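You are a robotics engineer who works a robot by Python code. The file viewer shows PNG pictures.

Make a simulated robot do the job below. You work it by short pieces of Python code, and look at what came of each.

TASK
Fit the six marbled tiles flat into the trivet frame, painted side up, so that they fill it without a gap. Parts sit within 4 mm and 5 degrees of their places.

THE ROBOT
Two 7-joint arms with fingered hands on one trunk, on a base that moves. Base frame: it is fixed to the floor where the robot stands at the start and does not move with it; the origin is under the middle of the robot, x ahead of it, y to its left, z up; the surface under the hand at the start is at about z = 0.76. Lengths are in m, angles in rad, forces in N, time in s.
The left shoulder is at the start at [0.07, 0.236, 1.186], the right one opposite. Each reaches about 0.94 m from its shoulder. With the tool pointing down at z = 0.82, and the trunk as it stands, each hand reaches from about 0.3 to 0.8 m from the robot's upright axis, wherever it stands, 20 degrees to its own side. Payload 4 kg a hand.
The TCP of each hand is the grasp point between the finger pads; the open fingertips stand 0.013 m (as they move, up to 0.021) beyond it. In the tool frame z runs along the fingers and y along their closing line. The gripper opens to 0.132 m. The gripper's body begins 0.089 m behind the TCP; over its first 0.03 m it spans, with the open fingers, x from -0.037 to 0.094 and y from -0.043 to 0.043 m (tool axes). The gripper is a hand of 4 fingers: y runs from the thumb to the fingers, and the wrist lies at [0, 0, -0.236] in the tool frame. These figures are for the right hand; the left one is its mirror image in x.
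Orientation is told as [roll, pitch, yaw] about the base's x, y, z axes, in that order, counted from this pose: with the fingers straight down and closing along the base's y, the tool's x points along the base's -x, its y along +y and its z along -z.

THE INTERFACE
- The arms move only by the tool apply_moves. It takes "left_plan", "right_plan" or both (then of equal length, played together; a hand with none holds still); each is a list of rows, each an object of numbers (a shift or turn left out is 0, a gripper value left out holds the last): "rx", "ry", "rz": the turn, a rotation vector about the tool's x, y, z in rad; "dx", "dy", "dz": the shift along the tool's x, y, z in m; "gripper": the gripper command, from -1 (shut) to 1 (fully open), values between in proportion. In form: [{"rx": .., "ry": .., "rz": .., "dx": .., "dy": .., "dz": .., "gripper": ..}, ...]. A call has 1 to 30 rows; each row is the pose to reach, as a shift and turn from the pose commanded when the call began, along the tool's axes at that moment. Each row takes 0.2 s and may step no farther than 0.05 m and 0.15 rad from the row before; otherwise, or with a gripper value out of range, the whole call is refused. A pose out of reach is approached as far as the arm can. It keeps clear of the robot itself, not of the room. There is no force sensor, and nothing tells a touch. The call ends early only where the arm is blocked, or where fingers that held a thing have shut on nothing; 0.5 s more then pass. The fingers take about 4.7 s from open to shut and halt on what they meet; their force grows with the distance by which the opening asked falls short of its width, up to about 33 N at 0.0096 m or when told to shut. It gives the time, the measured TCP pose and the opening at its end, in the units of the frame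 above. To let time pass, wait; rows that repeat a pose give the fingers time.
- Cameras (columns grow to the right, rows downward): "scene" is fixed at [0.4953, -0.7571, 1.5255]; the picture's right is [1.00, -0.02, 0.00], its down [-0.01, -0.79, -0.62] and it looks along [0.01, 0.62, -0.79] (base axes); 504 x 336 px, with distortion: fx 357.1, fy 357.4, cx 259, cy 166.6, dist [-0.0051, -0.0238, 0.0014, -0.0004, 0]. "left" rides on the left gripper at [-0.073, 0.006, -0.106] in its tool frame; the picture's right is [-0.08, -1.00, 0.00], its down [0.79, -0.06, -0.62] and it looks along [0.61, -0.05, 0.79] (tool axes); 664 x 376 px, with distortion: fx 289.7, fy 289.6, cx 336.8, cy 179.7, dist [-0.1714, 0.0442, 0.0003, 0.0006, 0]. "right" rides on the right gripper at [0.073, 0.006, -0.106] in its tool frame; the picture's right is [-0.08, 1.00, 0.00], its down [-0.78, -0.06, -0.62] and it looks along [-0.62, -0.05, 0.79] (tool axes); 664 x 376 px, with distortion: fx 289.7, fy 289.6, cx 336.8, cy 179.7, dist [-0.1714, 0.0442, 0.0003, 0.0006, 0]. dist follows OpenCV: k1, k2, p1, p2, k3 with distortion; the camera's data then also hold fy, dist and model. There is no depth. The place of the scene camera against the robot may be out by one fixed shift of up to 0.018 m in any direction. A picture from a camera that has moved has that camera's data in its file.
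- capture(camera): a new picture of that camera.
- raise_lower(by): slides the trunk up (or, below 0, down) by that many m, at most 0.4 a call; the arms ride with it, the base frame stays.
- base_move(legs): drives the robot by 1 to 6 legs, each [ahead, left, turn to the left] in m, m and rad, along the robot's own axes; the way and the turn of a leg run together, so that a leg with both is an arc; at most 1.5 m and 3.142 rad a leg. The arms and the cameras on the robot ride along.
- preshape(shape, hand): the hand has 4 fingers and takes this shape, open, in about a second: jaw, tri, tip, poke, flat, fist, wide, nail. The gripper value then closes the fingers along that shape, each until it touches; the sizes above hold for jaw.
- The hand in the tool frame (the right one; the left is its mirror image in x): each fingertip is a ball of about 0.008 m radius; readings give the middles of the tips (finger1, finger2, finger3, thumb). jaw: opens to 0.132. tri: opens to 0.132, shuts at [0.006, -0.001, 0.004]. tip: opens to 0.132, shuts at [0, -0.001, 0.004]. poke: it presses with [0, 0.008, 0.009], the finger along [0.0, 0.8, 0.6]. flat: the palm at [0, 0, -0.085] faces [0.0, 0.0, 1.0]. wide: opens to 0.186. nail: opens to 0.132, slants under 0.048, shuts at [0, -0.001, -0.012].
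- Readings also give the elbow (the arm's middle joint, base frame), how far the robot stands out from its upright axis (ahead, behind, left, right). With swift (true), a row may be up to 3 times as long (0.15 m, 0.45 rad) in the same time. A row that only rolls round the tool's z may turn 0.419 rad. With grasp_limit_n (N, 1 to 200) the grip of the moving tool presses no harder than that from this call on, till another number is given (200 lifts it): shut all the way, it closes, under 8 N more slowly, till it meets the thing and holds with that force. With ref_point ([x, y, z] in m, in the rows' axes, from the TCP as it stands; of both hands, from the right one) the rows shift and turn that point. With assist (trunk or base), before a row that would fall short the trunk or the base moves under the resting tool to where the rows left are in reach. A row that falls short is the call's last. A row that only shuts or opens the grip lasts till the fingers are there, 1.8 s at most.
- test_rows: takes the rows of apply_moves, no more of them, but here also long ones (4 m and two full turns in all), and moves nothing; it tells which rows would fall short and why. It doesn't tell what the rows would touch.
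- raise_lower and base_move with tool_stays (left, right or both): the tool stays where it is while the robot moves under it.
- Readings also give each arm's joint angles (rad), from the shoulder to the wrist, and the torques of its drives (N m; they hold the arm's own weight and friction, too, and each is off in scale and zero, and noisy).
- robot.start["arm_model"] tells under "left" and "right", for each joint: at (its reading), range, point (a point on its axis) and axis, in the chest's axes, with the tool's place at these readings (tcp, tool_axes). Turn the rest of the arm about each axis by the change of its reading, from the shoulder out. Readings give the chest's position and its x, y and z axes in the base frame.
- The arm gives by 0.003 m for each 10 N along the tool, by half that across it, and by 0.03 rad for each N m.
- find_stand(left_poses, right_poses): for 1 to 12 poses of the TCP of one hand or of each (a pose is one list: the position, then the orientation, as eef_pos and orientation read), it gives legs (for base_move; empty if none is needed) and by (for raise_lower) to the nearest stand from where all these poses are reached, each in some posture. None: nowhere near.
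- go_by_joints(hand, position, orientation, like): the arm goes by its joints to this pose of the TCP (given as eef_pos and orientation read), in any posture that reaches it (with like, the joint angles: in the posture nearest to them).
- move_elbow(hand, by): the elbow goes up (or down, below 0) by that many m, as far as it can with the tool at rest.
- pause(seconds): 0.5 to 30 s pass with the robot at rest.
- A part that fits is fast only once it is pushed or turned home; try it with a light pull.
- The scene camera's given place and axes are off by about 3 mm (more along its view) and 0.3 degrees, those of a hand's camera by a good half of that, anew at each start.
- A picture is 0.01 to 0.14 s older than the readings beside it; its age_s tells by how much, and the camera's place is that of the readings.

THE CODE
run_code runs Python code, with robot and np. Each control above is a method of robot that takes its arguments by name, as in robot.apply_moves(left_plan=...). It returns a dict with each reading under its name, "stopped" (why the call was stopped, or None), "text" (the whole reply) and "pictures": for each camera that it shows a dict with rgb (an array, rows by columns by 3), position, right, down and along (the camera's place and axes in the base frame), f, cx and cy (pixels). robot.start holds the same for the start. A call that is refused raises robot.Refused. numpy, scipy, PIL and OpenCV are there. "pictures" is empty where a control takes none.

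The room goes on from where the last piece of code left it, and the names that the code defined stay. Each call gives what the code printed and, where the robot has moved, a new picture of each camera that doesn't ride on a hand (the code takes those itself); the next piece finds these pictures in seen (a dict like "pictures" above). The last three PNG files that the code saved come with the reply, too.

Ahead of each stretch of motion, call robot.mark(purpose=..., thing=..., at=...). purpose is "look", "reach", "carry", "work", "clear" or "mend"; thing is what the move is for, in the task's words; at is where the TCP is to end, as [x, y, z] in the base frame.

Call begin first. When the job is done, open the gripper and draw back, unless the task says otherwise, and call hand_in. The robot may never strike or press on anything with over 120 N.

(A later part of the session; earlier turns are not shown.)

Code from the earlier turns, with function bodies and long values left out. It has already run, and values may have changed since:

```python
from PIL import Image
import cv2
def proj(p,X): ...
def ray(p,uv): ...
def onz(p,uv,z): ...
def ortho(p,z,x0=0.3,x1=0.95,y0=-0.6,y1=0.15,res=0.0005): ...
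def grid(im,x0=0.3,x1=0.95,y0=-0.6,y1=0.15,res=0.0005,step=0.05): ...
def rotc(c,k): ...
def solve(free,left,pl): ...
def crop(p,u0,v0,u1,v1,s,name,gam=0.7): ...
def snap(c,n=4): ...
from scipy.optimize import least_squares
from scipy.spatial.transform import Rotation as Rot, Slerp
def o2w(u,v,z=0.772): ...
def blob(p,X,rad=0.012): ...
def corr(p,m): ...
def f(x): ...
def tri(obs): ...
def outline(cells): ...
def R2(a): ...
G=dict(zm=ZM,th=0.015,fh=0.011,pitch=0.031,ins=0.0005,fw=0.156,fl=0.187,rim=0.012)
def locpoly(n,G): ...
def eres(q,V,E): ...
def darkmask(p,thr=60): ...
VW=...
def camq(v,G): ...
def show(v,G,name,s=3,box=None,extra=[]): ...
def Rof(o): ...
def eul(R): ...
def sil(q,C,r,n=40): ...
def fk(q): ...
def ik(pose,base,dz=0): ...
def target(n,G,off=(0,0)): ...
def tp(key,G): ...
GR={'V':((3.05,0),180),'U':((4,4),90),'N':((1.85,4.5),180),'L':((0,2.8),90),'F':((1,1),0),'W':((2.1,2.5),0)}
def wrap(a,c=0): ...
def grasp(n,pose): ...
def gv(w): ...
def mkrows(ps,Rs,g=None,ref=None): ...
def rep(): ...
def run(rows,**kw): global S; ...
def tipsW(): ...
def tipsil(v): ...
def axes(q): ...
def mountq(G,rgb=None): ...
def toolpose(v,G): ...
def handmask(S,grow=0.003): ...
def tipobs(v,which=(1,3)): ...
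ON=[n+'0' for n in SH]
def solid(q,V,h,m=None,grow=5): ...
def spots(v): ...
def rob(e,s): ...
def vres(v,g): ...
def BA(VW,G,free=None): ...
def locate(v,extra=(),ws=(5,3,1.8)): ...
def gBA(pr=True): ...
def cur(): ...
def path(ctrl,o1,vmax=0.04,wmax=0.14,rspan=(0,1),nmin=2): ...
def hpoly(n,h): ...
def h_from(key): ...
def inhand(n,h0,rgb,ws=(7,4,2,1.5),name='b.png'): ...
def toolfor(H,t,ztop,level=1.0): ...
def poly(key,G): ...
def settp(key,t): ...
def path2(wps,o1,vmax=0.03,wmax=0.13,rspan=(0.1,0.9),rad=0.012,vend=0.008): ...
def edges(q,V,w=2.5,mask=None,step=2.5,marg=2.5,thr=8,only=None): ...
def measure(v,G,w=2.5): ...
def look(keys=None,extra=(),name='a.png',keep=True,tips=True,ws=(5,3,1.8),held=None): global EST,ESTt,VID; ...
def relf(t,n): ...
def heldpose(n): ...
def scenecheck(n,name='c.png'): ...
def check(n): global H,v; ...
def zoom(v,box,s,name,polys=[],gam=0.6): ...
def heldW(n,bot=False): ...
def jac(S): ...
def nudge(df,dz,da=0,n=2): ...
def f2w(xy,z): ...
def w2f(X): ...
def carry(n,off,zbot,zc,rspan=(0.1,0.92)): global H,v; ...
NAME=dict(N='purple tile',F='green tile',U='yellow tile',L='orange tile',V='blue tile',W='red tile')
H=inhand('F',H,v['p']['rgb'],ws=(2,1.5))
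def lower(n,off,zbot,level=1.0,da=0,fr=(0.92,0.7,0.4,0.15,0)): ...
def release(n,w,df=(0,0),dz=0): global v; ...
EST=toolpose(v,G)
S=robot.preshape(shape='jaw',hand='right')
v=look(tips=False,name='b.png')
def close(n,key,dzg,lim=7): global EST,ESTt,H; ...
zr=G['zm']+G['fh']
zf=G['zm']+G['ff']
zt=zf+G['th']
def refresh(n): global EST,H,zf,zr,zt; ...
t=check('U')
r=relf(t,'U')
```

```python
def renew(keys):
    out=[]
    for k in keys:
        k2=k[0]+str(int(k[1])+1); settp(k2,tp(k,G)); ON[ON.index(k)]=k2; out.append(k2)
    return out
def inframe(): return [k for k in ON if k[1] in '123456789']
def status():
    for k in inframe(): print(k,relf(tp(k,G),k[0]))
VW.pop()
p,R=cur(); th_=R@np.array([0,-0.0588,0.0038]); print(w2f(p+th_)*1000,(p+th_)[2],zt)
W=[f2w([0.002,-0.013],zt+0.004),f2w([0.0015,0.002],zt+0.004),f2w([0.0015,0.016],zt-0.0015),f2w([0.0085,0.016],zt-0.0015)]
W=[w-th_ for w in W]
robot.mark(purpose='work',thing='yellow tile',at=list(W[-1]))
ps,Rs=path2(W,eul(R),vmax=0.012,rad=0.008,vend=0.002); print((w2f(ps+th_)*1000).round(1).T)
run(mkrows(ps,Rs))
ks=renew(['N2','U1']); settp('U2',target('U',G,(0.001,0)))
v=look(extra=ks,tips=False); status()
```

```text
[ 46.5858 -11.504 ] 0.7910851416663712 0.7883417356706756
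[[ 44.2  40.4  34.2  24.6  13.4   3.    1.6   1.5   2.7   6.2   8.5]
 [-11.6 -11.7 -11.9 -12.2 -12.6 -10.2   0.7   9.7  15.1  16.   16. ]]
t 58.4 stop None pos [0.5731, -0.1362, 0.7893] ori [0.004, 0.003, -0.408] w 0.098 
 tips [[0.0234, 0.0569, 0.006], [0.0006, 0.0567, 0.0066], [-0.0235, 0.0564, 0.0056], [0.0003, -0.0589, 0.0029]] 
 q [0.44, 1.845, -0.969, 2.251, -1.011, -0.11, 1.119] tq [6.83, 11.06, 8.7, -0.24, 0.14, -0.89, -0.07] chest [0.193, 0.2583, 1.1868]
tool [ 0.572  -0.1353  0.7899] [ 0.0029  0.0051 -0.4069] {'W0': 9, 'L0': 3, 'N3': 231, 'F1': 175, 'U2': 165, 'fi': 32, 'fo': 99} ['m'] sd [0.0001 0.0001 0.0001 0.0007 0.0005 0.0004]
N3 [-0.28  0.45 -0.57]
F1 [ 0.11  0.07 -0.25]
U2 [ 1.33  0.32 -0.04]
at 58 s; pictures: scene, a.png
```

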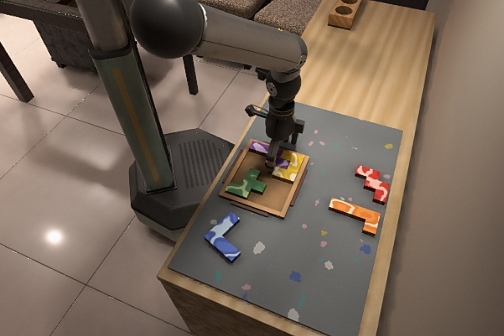

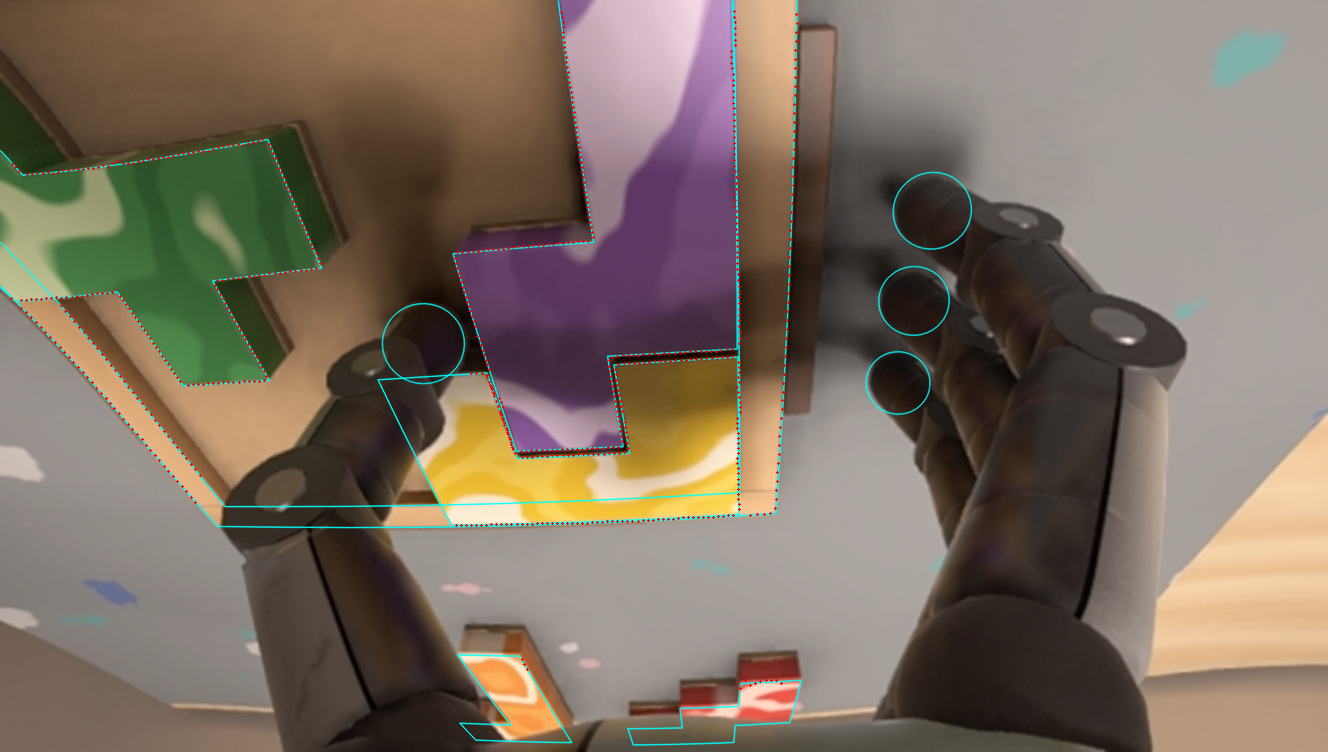

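```python
GR['L']=((0,3.0),90)
def reach(n,key,w,back,dzg=0.0028,zc=0.83,vmax=0.035,nh=3):
    global v
    a=grasp(n,tp(key,G)); zg=G['zm']+G['th']+dzg; p,R=cur(); print(a)
    robot.mark(purpose='reach',thing=NAME[n],at=[a[0],a[1],zg])
    b=R2(G['f_a'])@np.array(back)/1000
    ps,Rs=path2([[p[0]+b[0],p[1]+b[1],zc],[a[0],a[1],zc],[a[0],a[1],zg]],[0,0,a[2]],vmax=vmax,rad=0.02,rspan=(0.13,0.87))
    ps[0,:2]+=b*0.5; ps[1,:2]+=b*0.3
    rows=mkrows(ps,Rs)
    for r in rows[nh:]: r['gripper']=gv(w)
    t=robot.test_rows(right_plan=rows); print(len(rows),t['text'][:200]); assert 'every row' in t['text']
    run(rows); v=look(extra=[key],tips=False); print(grasp(n,tp(key,G)),zg)
reach('L','L0',0.042,(-4,0))
```

```text
[ 0.7586 -0.3204 -0.4177]
13 every row is in reach
right fingertips at the last pose, as now bent (base frame): [[0.762, -0.259, 0.781], [0.783, -0.269, 0.781], [0.804, -0.278, 0.782], [0.736, -0.375, 0.783]]
t 62.7 stop None pos [0.7605, -0.3219, 0.788] ori [-0.002, -0.005, -0.413] w 0.0425 
 tips [[0.0225, 0.0296, 0.0051], [0.0001, 0.0294, 0.0045], [-0.023, 0.0291, 0.0049], [0.0007, -0.0308, 0.0025]] 
 q [1.367, 1.388, -1.609, 1.049, -1.337, 0.082, 0.33] tq [12.71, 3.35, 8.34, -0.9, -0.11, -0.01, 0.06] chest [0.1937, 0.2588, 1.1855]
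tool [ 0.7597 -0.323   0.7881] [-0.0026 -0.0046 -0.4123] {'W0': 98, 'L0': 187} [] sd [0.0001 0.0002 0.0001 0.0011 0.0009 0.0006]
[ 0.7586 -0.3205 -0.4218] 0.7860371765724101
at 63 s; pictures: scene, a.png
```

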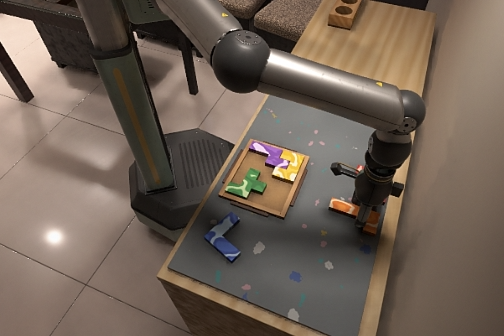

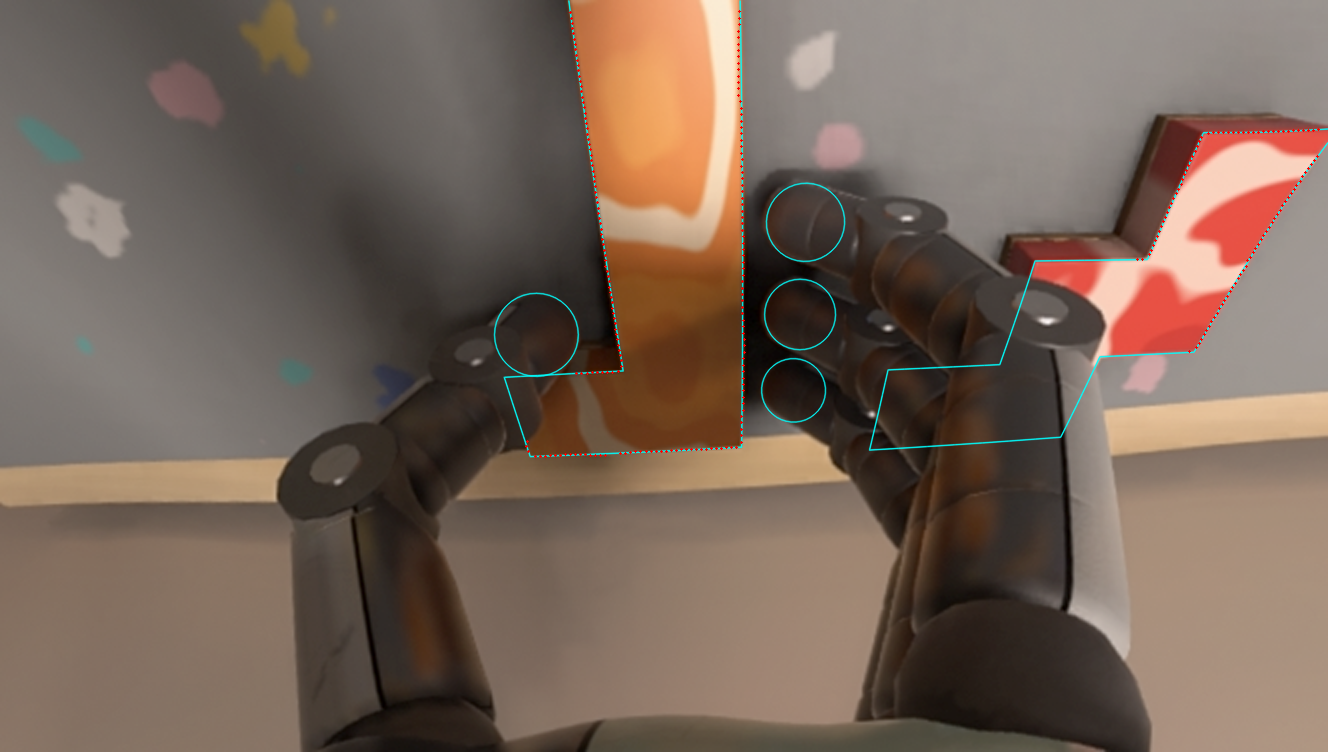

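```python
close('L','L0',0.0014)
```

```text
t 64.3 stop None pos [0.7589, -0.3183, 0.7835] ori [0.006, 0.002, -0.426] w 0.0252 
 tips [[0.0232, 0.02, 0.0053], [-0.0001, 0.0194, 0.005], [-0.0229, 0.0203, 0.0062], [-0.0002, -0.0232, 0.0038]] 
 q [1.354, 1.391, -1.607, 1.059, -1.33, 0.093, 0.351] tq [12.8, 3.75, 8.36, -0.34, -0.15, 0.05, 0.09] chest [0.1937, 0.2588, 1.1855]
in hand [ 0.004  -0.0069  0.0018] tilt(n) [-0.0035  0.0147] change [-0.002  -0.0009  0.0004  0.0147  0.0035 -0.0016] n 134 med 0.15
at 64 s; pictures: scene, b.png
```

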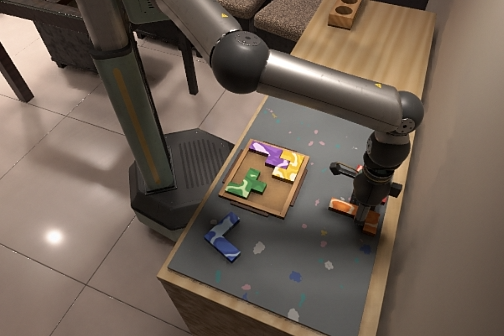

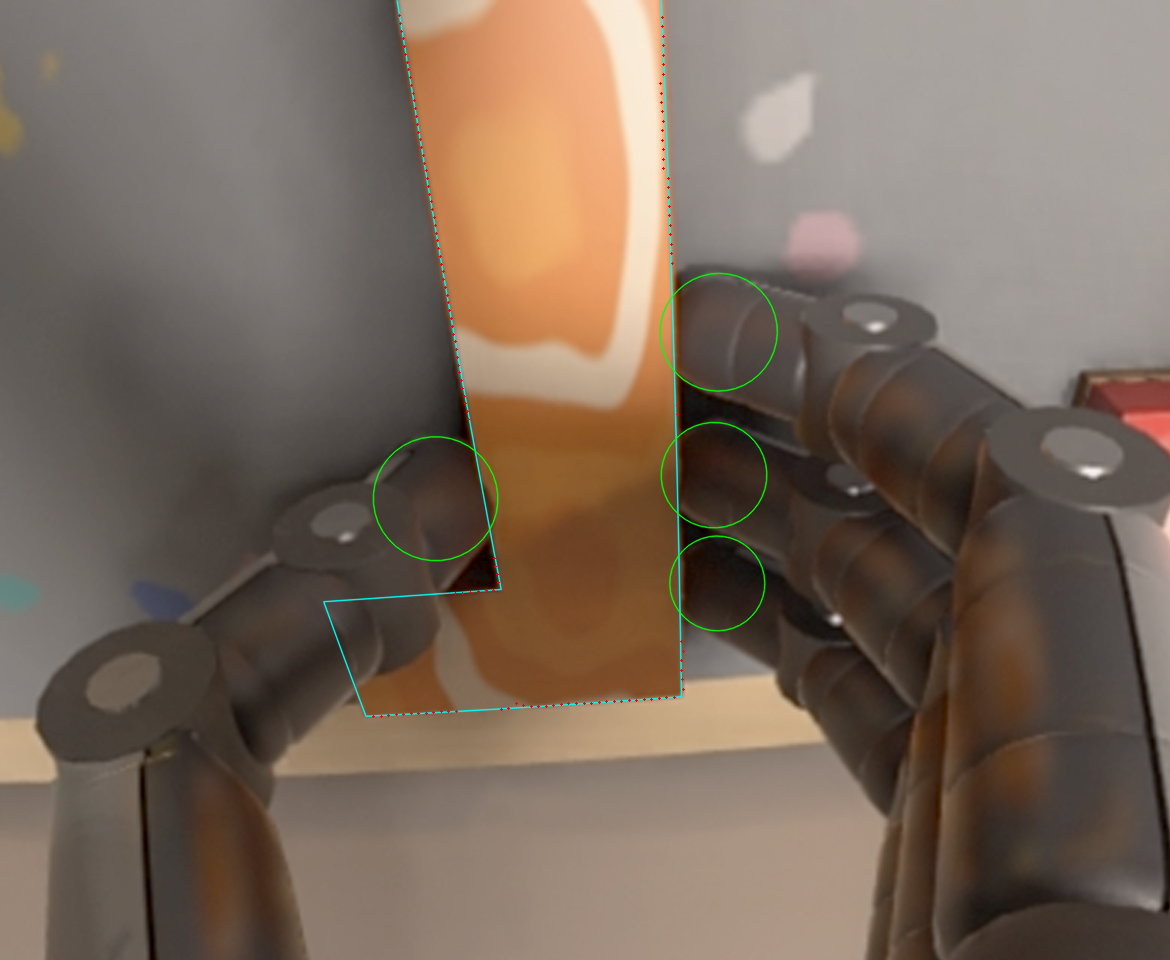

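```python
gBA(); v_prev=v; print(toolpose(v,G)[0],tp('L0',G))
settp('La',tp('L0',G)); ON.append('La'); v=look(extra=['La'],tips=False,keep=False); print(tp('La',G)); Hm=h_from('La'); ON.remove('La'); print(Hm[0],Hm[1][:2,2])
# camera motion between the two pictures from the mat's texture
qa,qb=camq(v_prev,G),camq(v,G); box=(0.62,0.76,-0.45,-0.25)
A=ortho(qa,G['zm'],*box,0.00025); B=ortho(qb,G['zm'],*box,0.00025)
for uv in [(93,47),(46,108),(139,18),(406,29),(419,72),(25,70),(147,186)]:
    X=onz(qa,uv,G['zm'])[0]; r=0.009 if uv[0]>300 else 0.016
    a_=onz(qa,blob(qa,X,r),G['zm'])[0]; b_=onz(qb,blob(qb,X,r),G['zm'])[0]; print(a_[:2],(b_-a_)[:2]*1000)
print(G['sn_x'],G['sn_y'],G['sl_x'],G['sl_y'])
```

```text
zm 0.7686±0.0004 | th 0.0146±0.0001 | fh 0.0115±0.0001 | pitch 0.0300±0.0000 | ins 0.0005±0.0000 | fw 0.1515±0.0002 | fl 0.1816±0.0002 | rim 0.0117±0.0000 | f_x 0.5348±0.0002 | f_y -0.2007±0.0002 | f_a -0.4092±0.0010 | m_right0 0.0002±0.0002 | m_right1 -0.0013±0.0002 | m_right2 0.0002±0.0003 | m_right3 0.0061±0.0005 | m_right4 0.0044±0.0007 | m_right5 0.0019±0.0008 | ff 0.0052±0.0001
[ 0.7598 -0.323   0.7881] [ 0.7508 -0.3235 -0.4192]
tool [ 0.7577 -0.3197  0.7846] [ 0.0056  0.0026 -0.4252] {'W0': 103, 'La': 127} [] sd [0.0001 0.0002 0.0001 0.0011 0.001  0.0007]
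[ 0.7505 -0.324  -0.4222]
[ 0.0047 -0.0068  0.0014] [0.0026 0.0056]
[ 0.6614 -0.3945] [-0.1026 -0.43  ]
[ 0.6669 -0.4458] [-0.0707 -0.4335]
[ 0.6596 -0.3582] [5.1199 0.7143]
[ 0.7254 -0.2721] [ 0.0297 -0.0497]
[ 0.7443 -0.2733] [ 0.2297 -0.1826]
[ 0.6395 -0.4413] [0.3338 0.8925]
[ 0.7306 -0.4351] [ 0.062  -0.2811]
0.7451074455219147 -0.27356630826304174 0.7306387441076319 -0.43465261482805495
at 64 s; pictures: a.png
```

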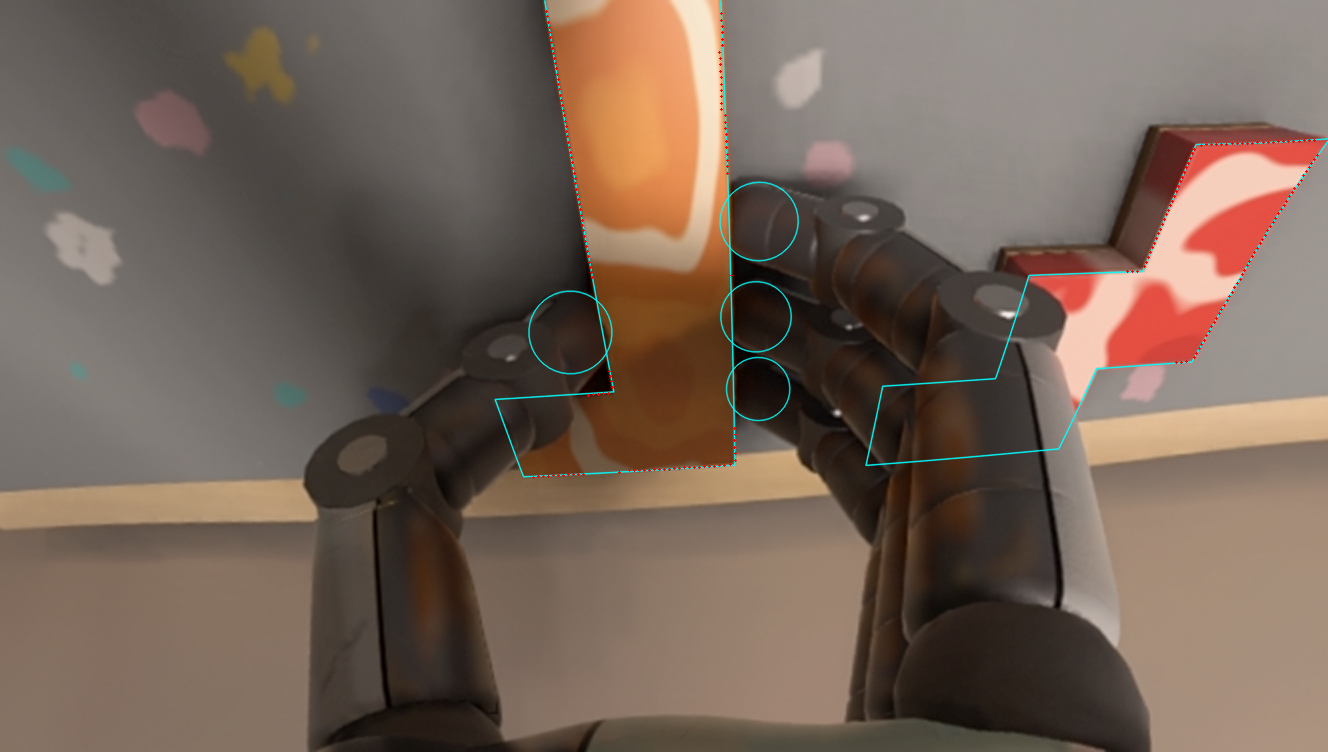

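```python
import inspect
HSIG=[.01,.01,.01,.1,.1,.1]
def inhand(n,h0,rgb,ws=(7,4,2,1.5),name='b.png'):
    q=mountq(G,rgb); m=handmask(S); h=h0
    mk=lambda x:(h0[0]+x[:3],Rot.from_rotvec(x[3:]).as_matrix()@h0[1]); x=np.zeros(6)
    for w in ws:
        E=edges(q,hpoly(n,h),w,m,thr=4)
        s=least_squares(lambda x:np.r_[rob(eres(q,hpoly(n,mk(x)),E),max(0.4,w/4))/0.5,x/HSIG],x,x_scale=0.001); x=s.x; h=mk(x)
    e=eres(q,hpoly(n,h),E); print('in hand',h[0],'tilt(n)',h[1][:2,2],'change',x,'n',len(E),'med',np.median(abs(e)).round(2))
    s_=3; im=cv2.resize((255*(rgb/255.)**0.6).astype(np.uint8),None,fx=s_,fy=s_,interpolation=cv2.INTER_CUBIC); V=hpoly(n,h)
    pts=np.concatenate([np.linspace(V[i],V[(i+1)%len(V)],8) for i in range(len(V))])
    cv2.polylines(im,[((proj(q,pts)+.5)*s_*16-8).astype(np.int32)],True,(0,255,255),1,cv2.LINE_AA,4)
    for e in E: cv2.circle(im,tuple(int(a) for a in((e[2:4]+.5)*s_)),1,(255,0,0),-1)
    if name: Image.fromarray(im[:320*s_,140*s_:530*s_]).save(name)
    return h
HSIG=[.003,.003,.0001,.006,.0015,.1]
H=Hm; zr=G['zm']+G['fh']; zf=G['zm']+G['ff']; zt=zf+G['th']; status()
carry('L',(-0.0004,0.0004),zt+0.003,0.815)
scenecheck('L')
```

```text
N3 [-0.2   0.45 -0.57]
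F1 [ 0.21  0.16 -0.3 ]
U2 [ 1.39  0.29 -0.08]
[ 0.4843 -0.1634  0.8074] [0.     0.     1.1586]
17 every row is in reach
right fingertips at the last pose, as now bent (base frame): [[0.458, -0.175, 0.801], [0.467, -0.154, 0.8], [0.476, -0.133, 0.799], [0.506, -0.171, 0.803]]
t 68.2 stop None pos [0.4853, -0.161, 0.8077] ori [0.003, 0.001, 1.159] w 0.0251 
 tips [[0.0232, 0.02, 0.0053], [-0.0001, 0.0194, 0.005], [-0.0235, 0.02, 0.0051], [0.0006, -0.0226, 0.0039]] 
 q [1.166, 2.084, -1.625, 2.423, -1.148, -0.171, -0.616] tq [-0.44, 5.05, 6.94, 1.03, -0.06, -0.21, 0.02] chest [0.1926, 0.2586, 1.1864]
in hand [ 0.0046 -0.007   0.0014] tilt(n) [0.0025 0.0092] change [-0.0001 -0.0001 -0.0001  0.0037  0.      0.0072] n 130 med 0.3
tool [ 0.4841 -0.1605  0.8067] [0.0017 0.0009 1.1574] {'W0': 30, 'N3': 59, 'F1': 94, 'U2': 101, 'fi': 35, 'fo': 56} ['a', 'i', 'j', 'm'] sd [0.0001 0.0001 0.0001 0.0006 0.0005 0.0004]
L off nominal (mm,mm,deg) [-1.64  3.05 -0.48] tilt [-0.0075  0.0015] bottom over rim (mm) [10.6 10.7 10.9 11.  10.6 10.4] tips over rim [13.4 13.7 13.5 13.2]
at 68 s; pictures: scene, b.png, a.png, c.png
```

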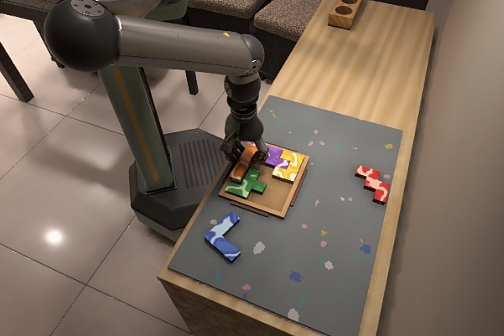

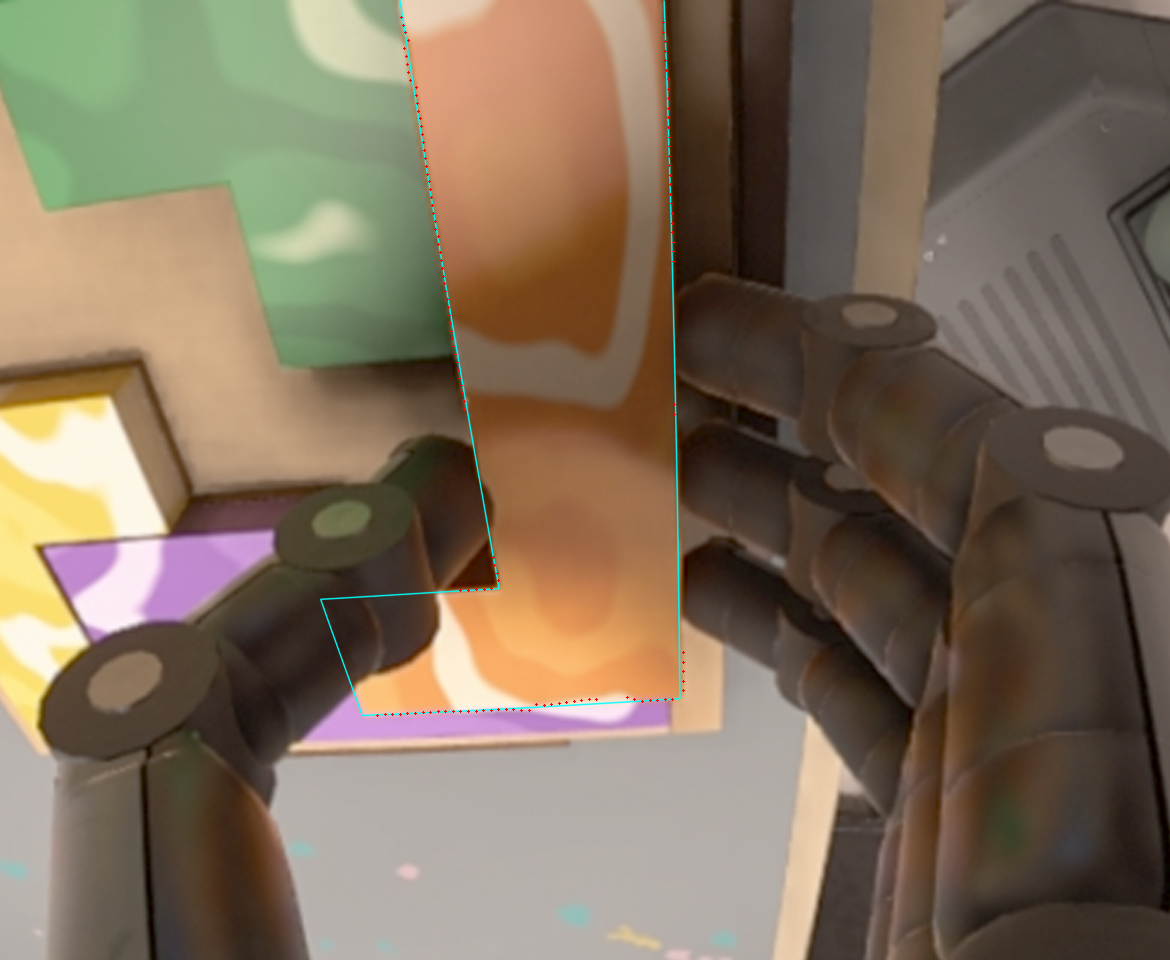

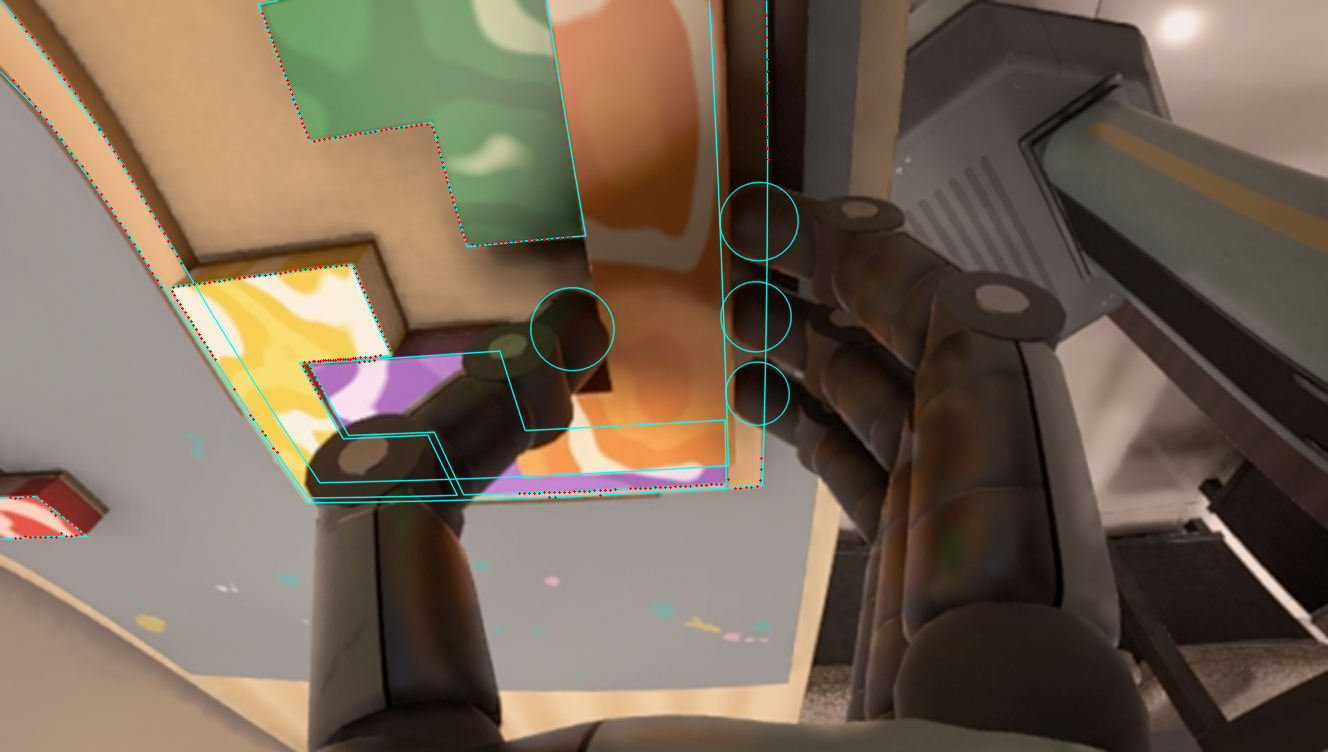

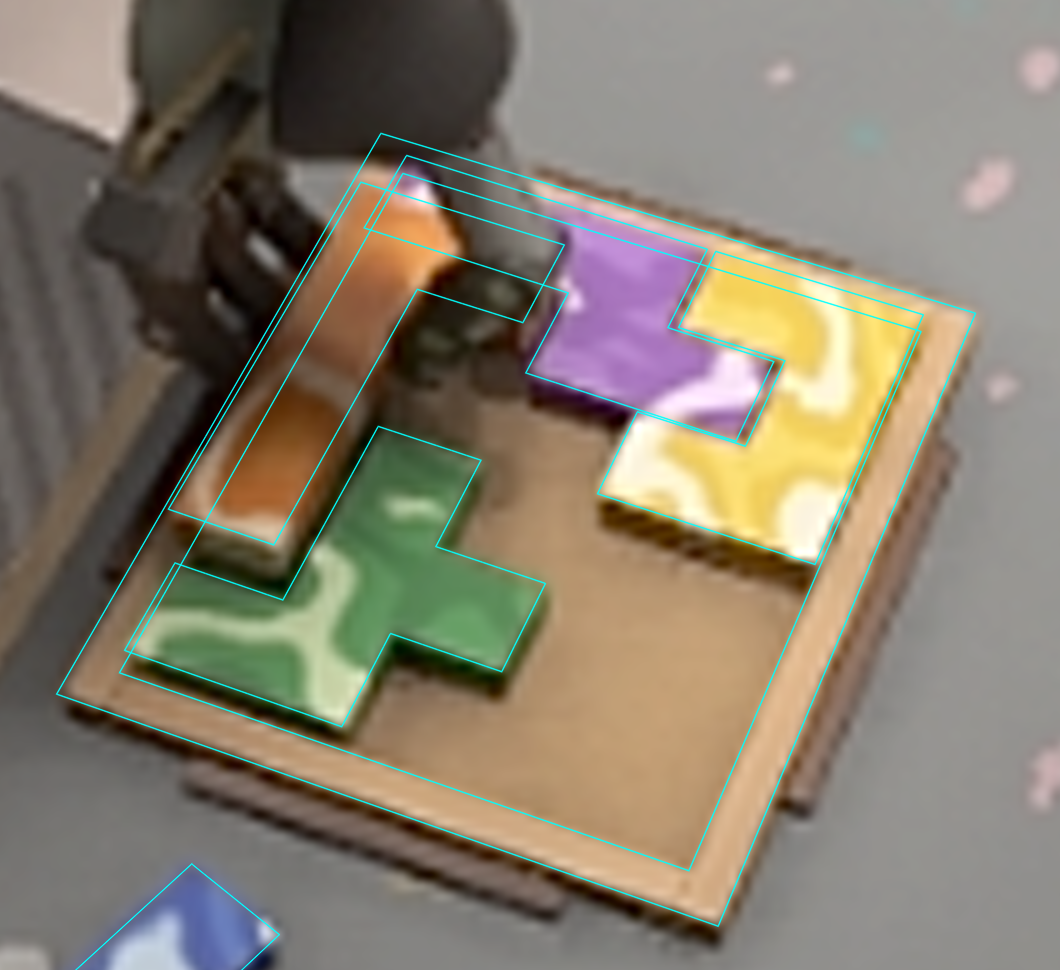

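```python
lower('L',(-0.0009,0.0004),zt+0.0010,fr=(0.6,0),level=0.6)
t=check('L'); VW.pop(); r=relf(t,'L')
if -2<r[0]<0 and -0.2<r[1]<1.0 and abs(r[2])<0.4:
    lower('L',(-0.0007,0.0004),zr+0.0015,fr=(0.8,0.5,0.2,0),level=0.6)
    t=check('L'); VW.pop()
scenecheck('L')
```

```text
delta [-0.0004 -0.0028 -0.0014] [0.0038 0.0006 0.0084]
t 68.9 stop None pos [0.4845, -0.1635, 0.8051] ori [0.002, -0.001, 1.168] w 0.0251 
 tips [[0.0232, 0.02, 0.0053], [-0.0001, 0.0194, 0.005], [-0.0235, 0.02, 0.0051], [0.0006, -0.0226, 0.0039]] 
 q [1.162, 2.086, -1.632, 2.409, -1.138, -0.169, -0.641] tq [-1.27, 4.37, 7.15, 1.14, -0.05, -0.18, 0.09] chest [0.1924, 0.2588, 1.1865]
in hand [ 0.0048 -0.007   0.0013] tilt(n) [0.0017 0.0108] change [ 0.0001 -0.     -0.0001  0.0015  0.0008 -0.0013] n 126 med 0.28
tool [ 0.4841 -0.1636  0.8047] [ 0.003  -0.0005  1.1665] {'W0': 29, 'N3': 37, 'F1': 99, 'U2': 90, 'fi': 36, 'fo': 56} ['a', 'i', 'j', 'm'] sd [0.0001 0.0001 0.0001 0.0006 0.0006 0.0004]
L off nominal (mm,mm,deg) [-0.25  0.15  0.11] tilt [-0.0081  0.001 ] bottom over rim (mm) [8.6 8.8 9.  9.1 8.6 8.3] tips over rim [11.3 11.6 11.5 11.1]
delta [-0.0003  0.0004 -0.0071] [ 0.0035  0.0015 -0.002 ]
t 70.0 stop None pos [0.4841, -0.1642, 0.7984] ori [0.001, 0.003, 1.165] w 0.0251 
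 tips [[0.0232, 0.02, 0.0053], [-0.0001, 0.0194, 0.005], [-0.0235, 0.02, 0.0051], [0.0006, -0.0226, 0.0039]] 
 q [1.157, 2.075, -1.653, 2.402, -1.119, -0.185, -0.646] tq [-1.11, 4.64, 7.12, 1.6, -0.06, -0.15, 0.03] chest [0.1925, 0.2588, 1.1865]
in hand [ 0.0048 -0.0069  0.0012] tilt(n) [0.0019 0.012 ] change [ 0.      0.0001 -0.      0.0013 -0.0002  0.0004] n 130 med 0.26
tool [ 0.4843 -0.1631  0.7985] [0.0033 0.0003 1.165 ] {'W0': 25, 'N3': 52, 'F1': 106, 'U2': 96, 'fi': 33, 'fo': 49} ['a', 'i', 'j', 'm'] sd [0.0001 0.0001 0.0001 0.0006 0.0006 0.0005]
L off nominal (mm,mm,deg) [-0.46  0.69  0.  ] tilt [-0.0087  0.002 ] bottom over rim (mm) [2.5 2.7 2.9 3.  2.5 2.3] tips over rim [5.2 5.5 5.4 5. ]
at 70 s; pictures: scene, b.png, a.png, c.png
```

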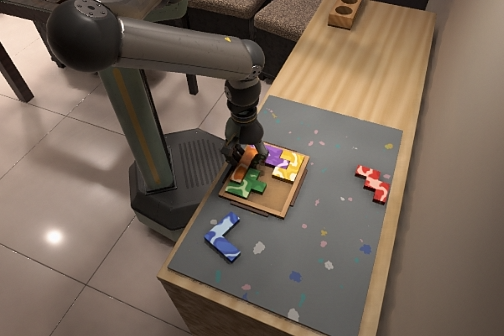

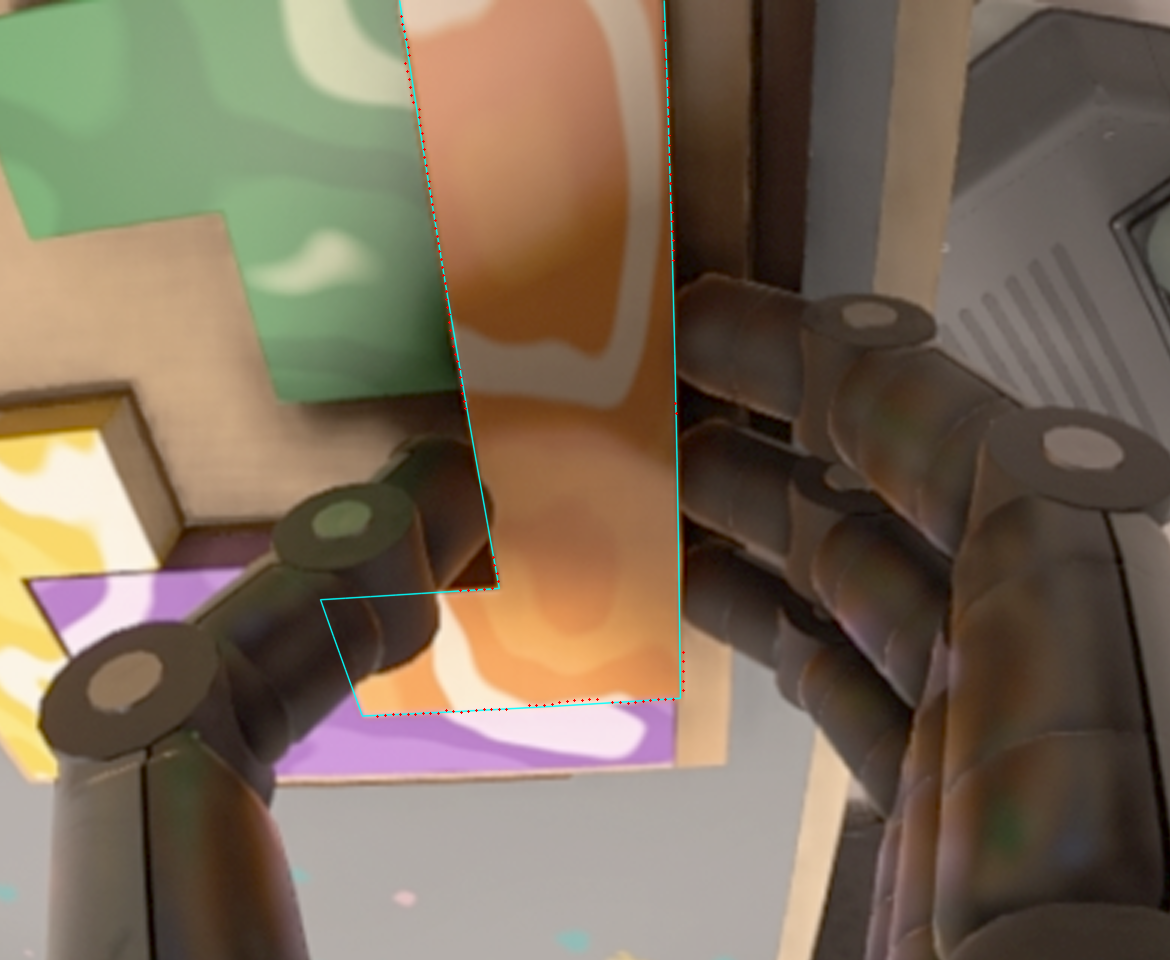

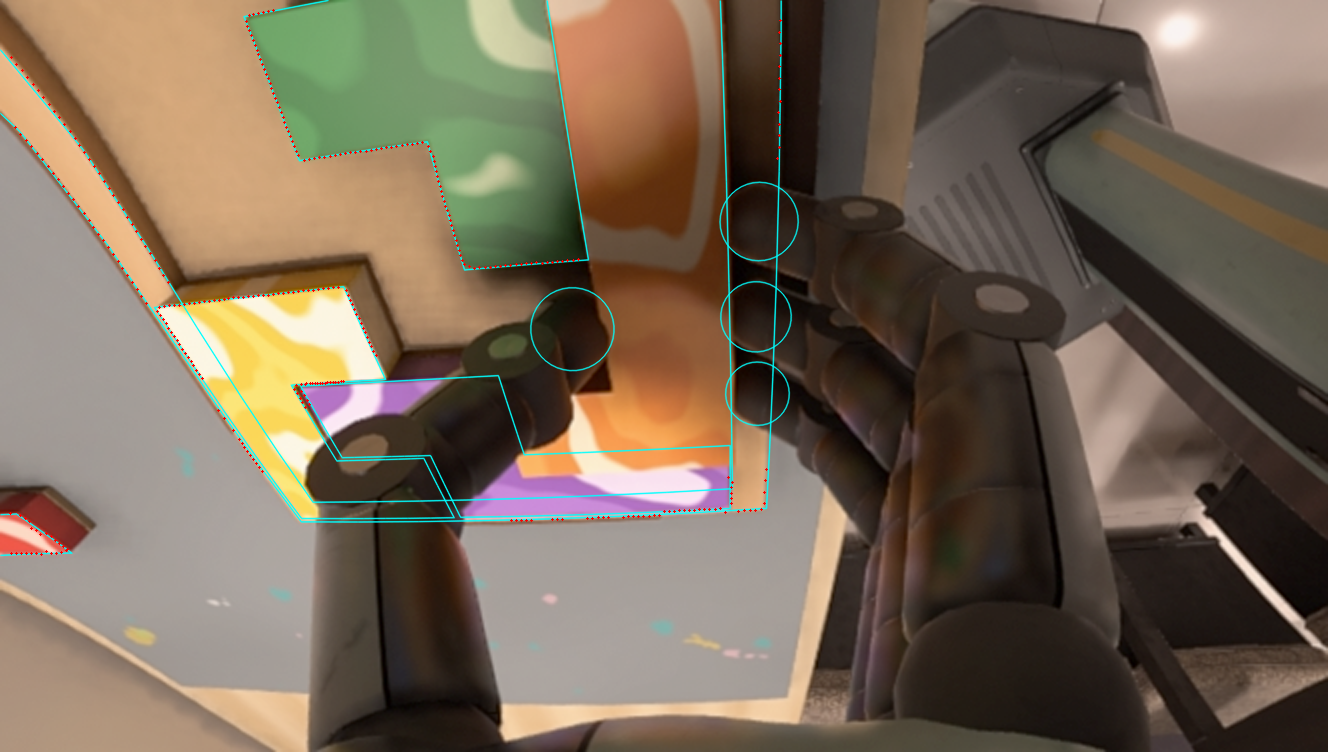

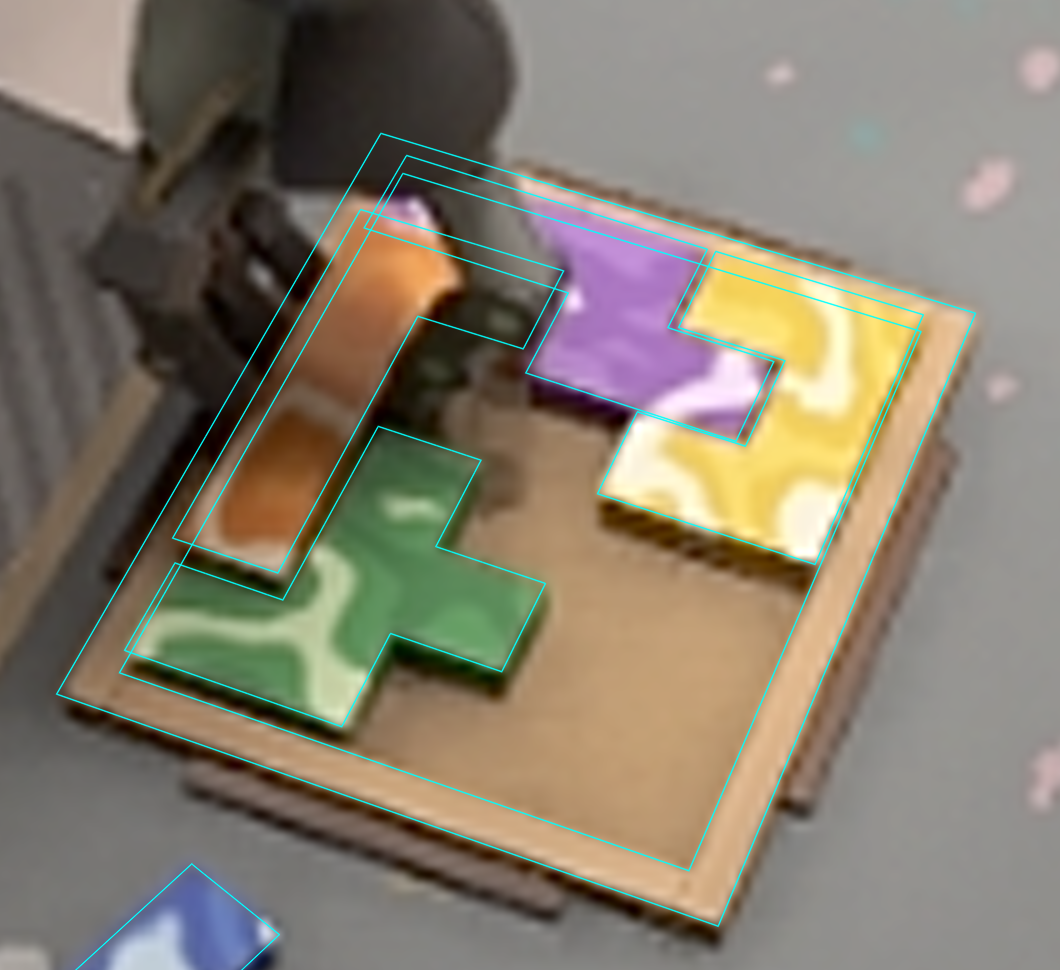

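```python
nudge((0.15,0.0),-3.3,n=3)
t=check('L'); VW.pop(); r=relf(t,'L')
if -0.9<r[0]<0.6 and heldW('L',True)[:,2].max()<zr+0.0008:
    HSIG=[.01,.01,.01,.1,.1,.1]; renew(inframe())
    release('L',0.039); scenecheck(None)
```

```text
t 70.8 stop None pos [0.4842, -0.1631, 0.7949] ori [0.002, 0.003, 1.167] w 0.0251 
 tips [[0.0232, 0.02, 0.0053], [-0.0001, 0.0194, 0.005], [-0.0235, 0.02, 0.0051], [0.0006, -0.0226, 0.0039]] 
 q [1.155, 2.07, -1.663, 2.395, -1.108, -0.192, -0.649] tq [-1.25, 4.03, 6.78, 1.59, 0.03, -0.15, 0.13] chest [0.1924, 0.2589, 1.1865]
in hand [ 0.0048 -0.007   0.0012] tilt(n) [0.0017 0.0092] change [ 0.0001 -0.0001 -0.     -0.0029  0.0002  0.0009] n 130 med 0.25
tool [ 0.4843 -0.1633  0.7954] [0.0035 0.0009 1.1657] {'W0': 22, 'N3': 61, 'F1': 113, 'U2': 107, 'fi': 31, 'fo': 49} ['a', 'i', 'j', 'm'] sd [0.0001 0.0001 0.0001 0.0006 0.0006 0.0005]
L off nominal (mm,mm,deg) [-0.26  0.43 -0.  ] tilt [-0.0055  0.0015] bottom over rim (mm) [-0.6 -0.5 -0.3 -0.3 -0.6 -0.7] tips over rim [2.1 2.3 2.2 1.8]
L off nominal (mm,mm,deg) [-0.26  0.43 -0.  ] tilt [-0.0055  0.0015] bottom over rim (mm) [-0.6 -0.5 -0.3 -0.3 -0.6 -0.7] tips over rim [2.1 2.3 2.2 1.8]
t 72.3 stop None pos [0.4842, -0.1627, 0.7944] ori [0.002, 0.001, 1.167] w 0.0395 
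 tips [[0.0226, 0.0292, 0.005], [-0.0005, 0.029, 0.0048], [-0.0225, 0.0281, 0.005], [-0.0003, -0.0288, 0.0031]] 
 q [1.154, 2.068, -1.665, 2.396, -1.107, -0.194, -0.649] tq [-0.84, 5.09, 7.08, 1.67, -0.05, -0.11, 0.05] chest [0.1924, 0.2588, 1.1865]
tool [ 0.484  -0.163   0.7945] [0.0017 0.0006 1.1661] {'W0': 21, 'N4': 101, 'F2': 161, 'U3': 98, 'L1': 186, 'fi': 31, 'fo': 51} ['a', 'i', 'j', 'm'] sd [0.0001 0.0001 0.0001 0.0005 0.0004 0.0004]
in hand [ 0.0058 -0.0077  0.0056] tilt(n) [0.0048 0.037 ] change [ 0.0005  0.0001 -0.0006  0.0353 -0.0041  0.0009] n 185 med 0.22
N4 [ 0.06  0.82 -0.32]
F2 [-0.02 -0.19  0.1 ]
U3 [ 0.95  0.11 -0.16]
L1 [ 0.15  0.25 -0.19]
at 72 s; pictures: scene, a.png, b.png, c.png
```

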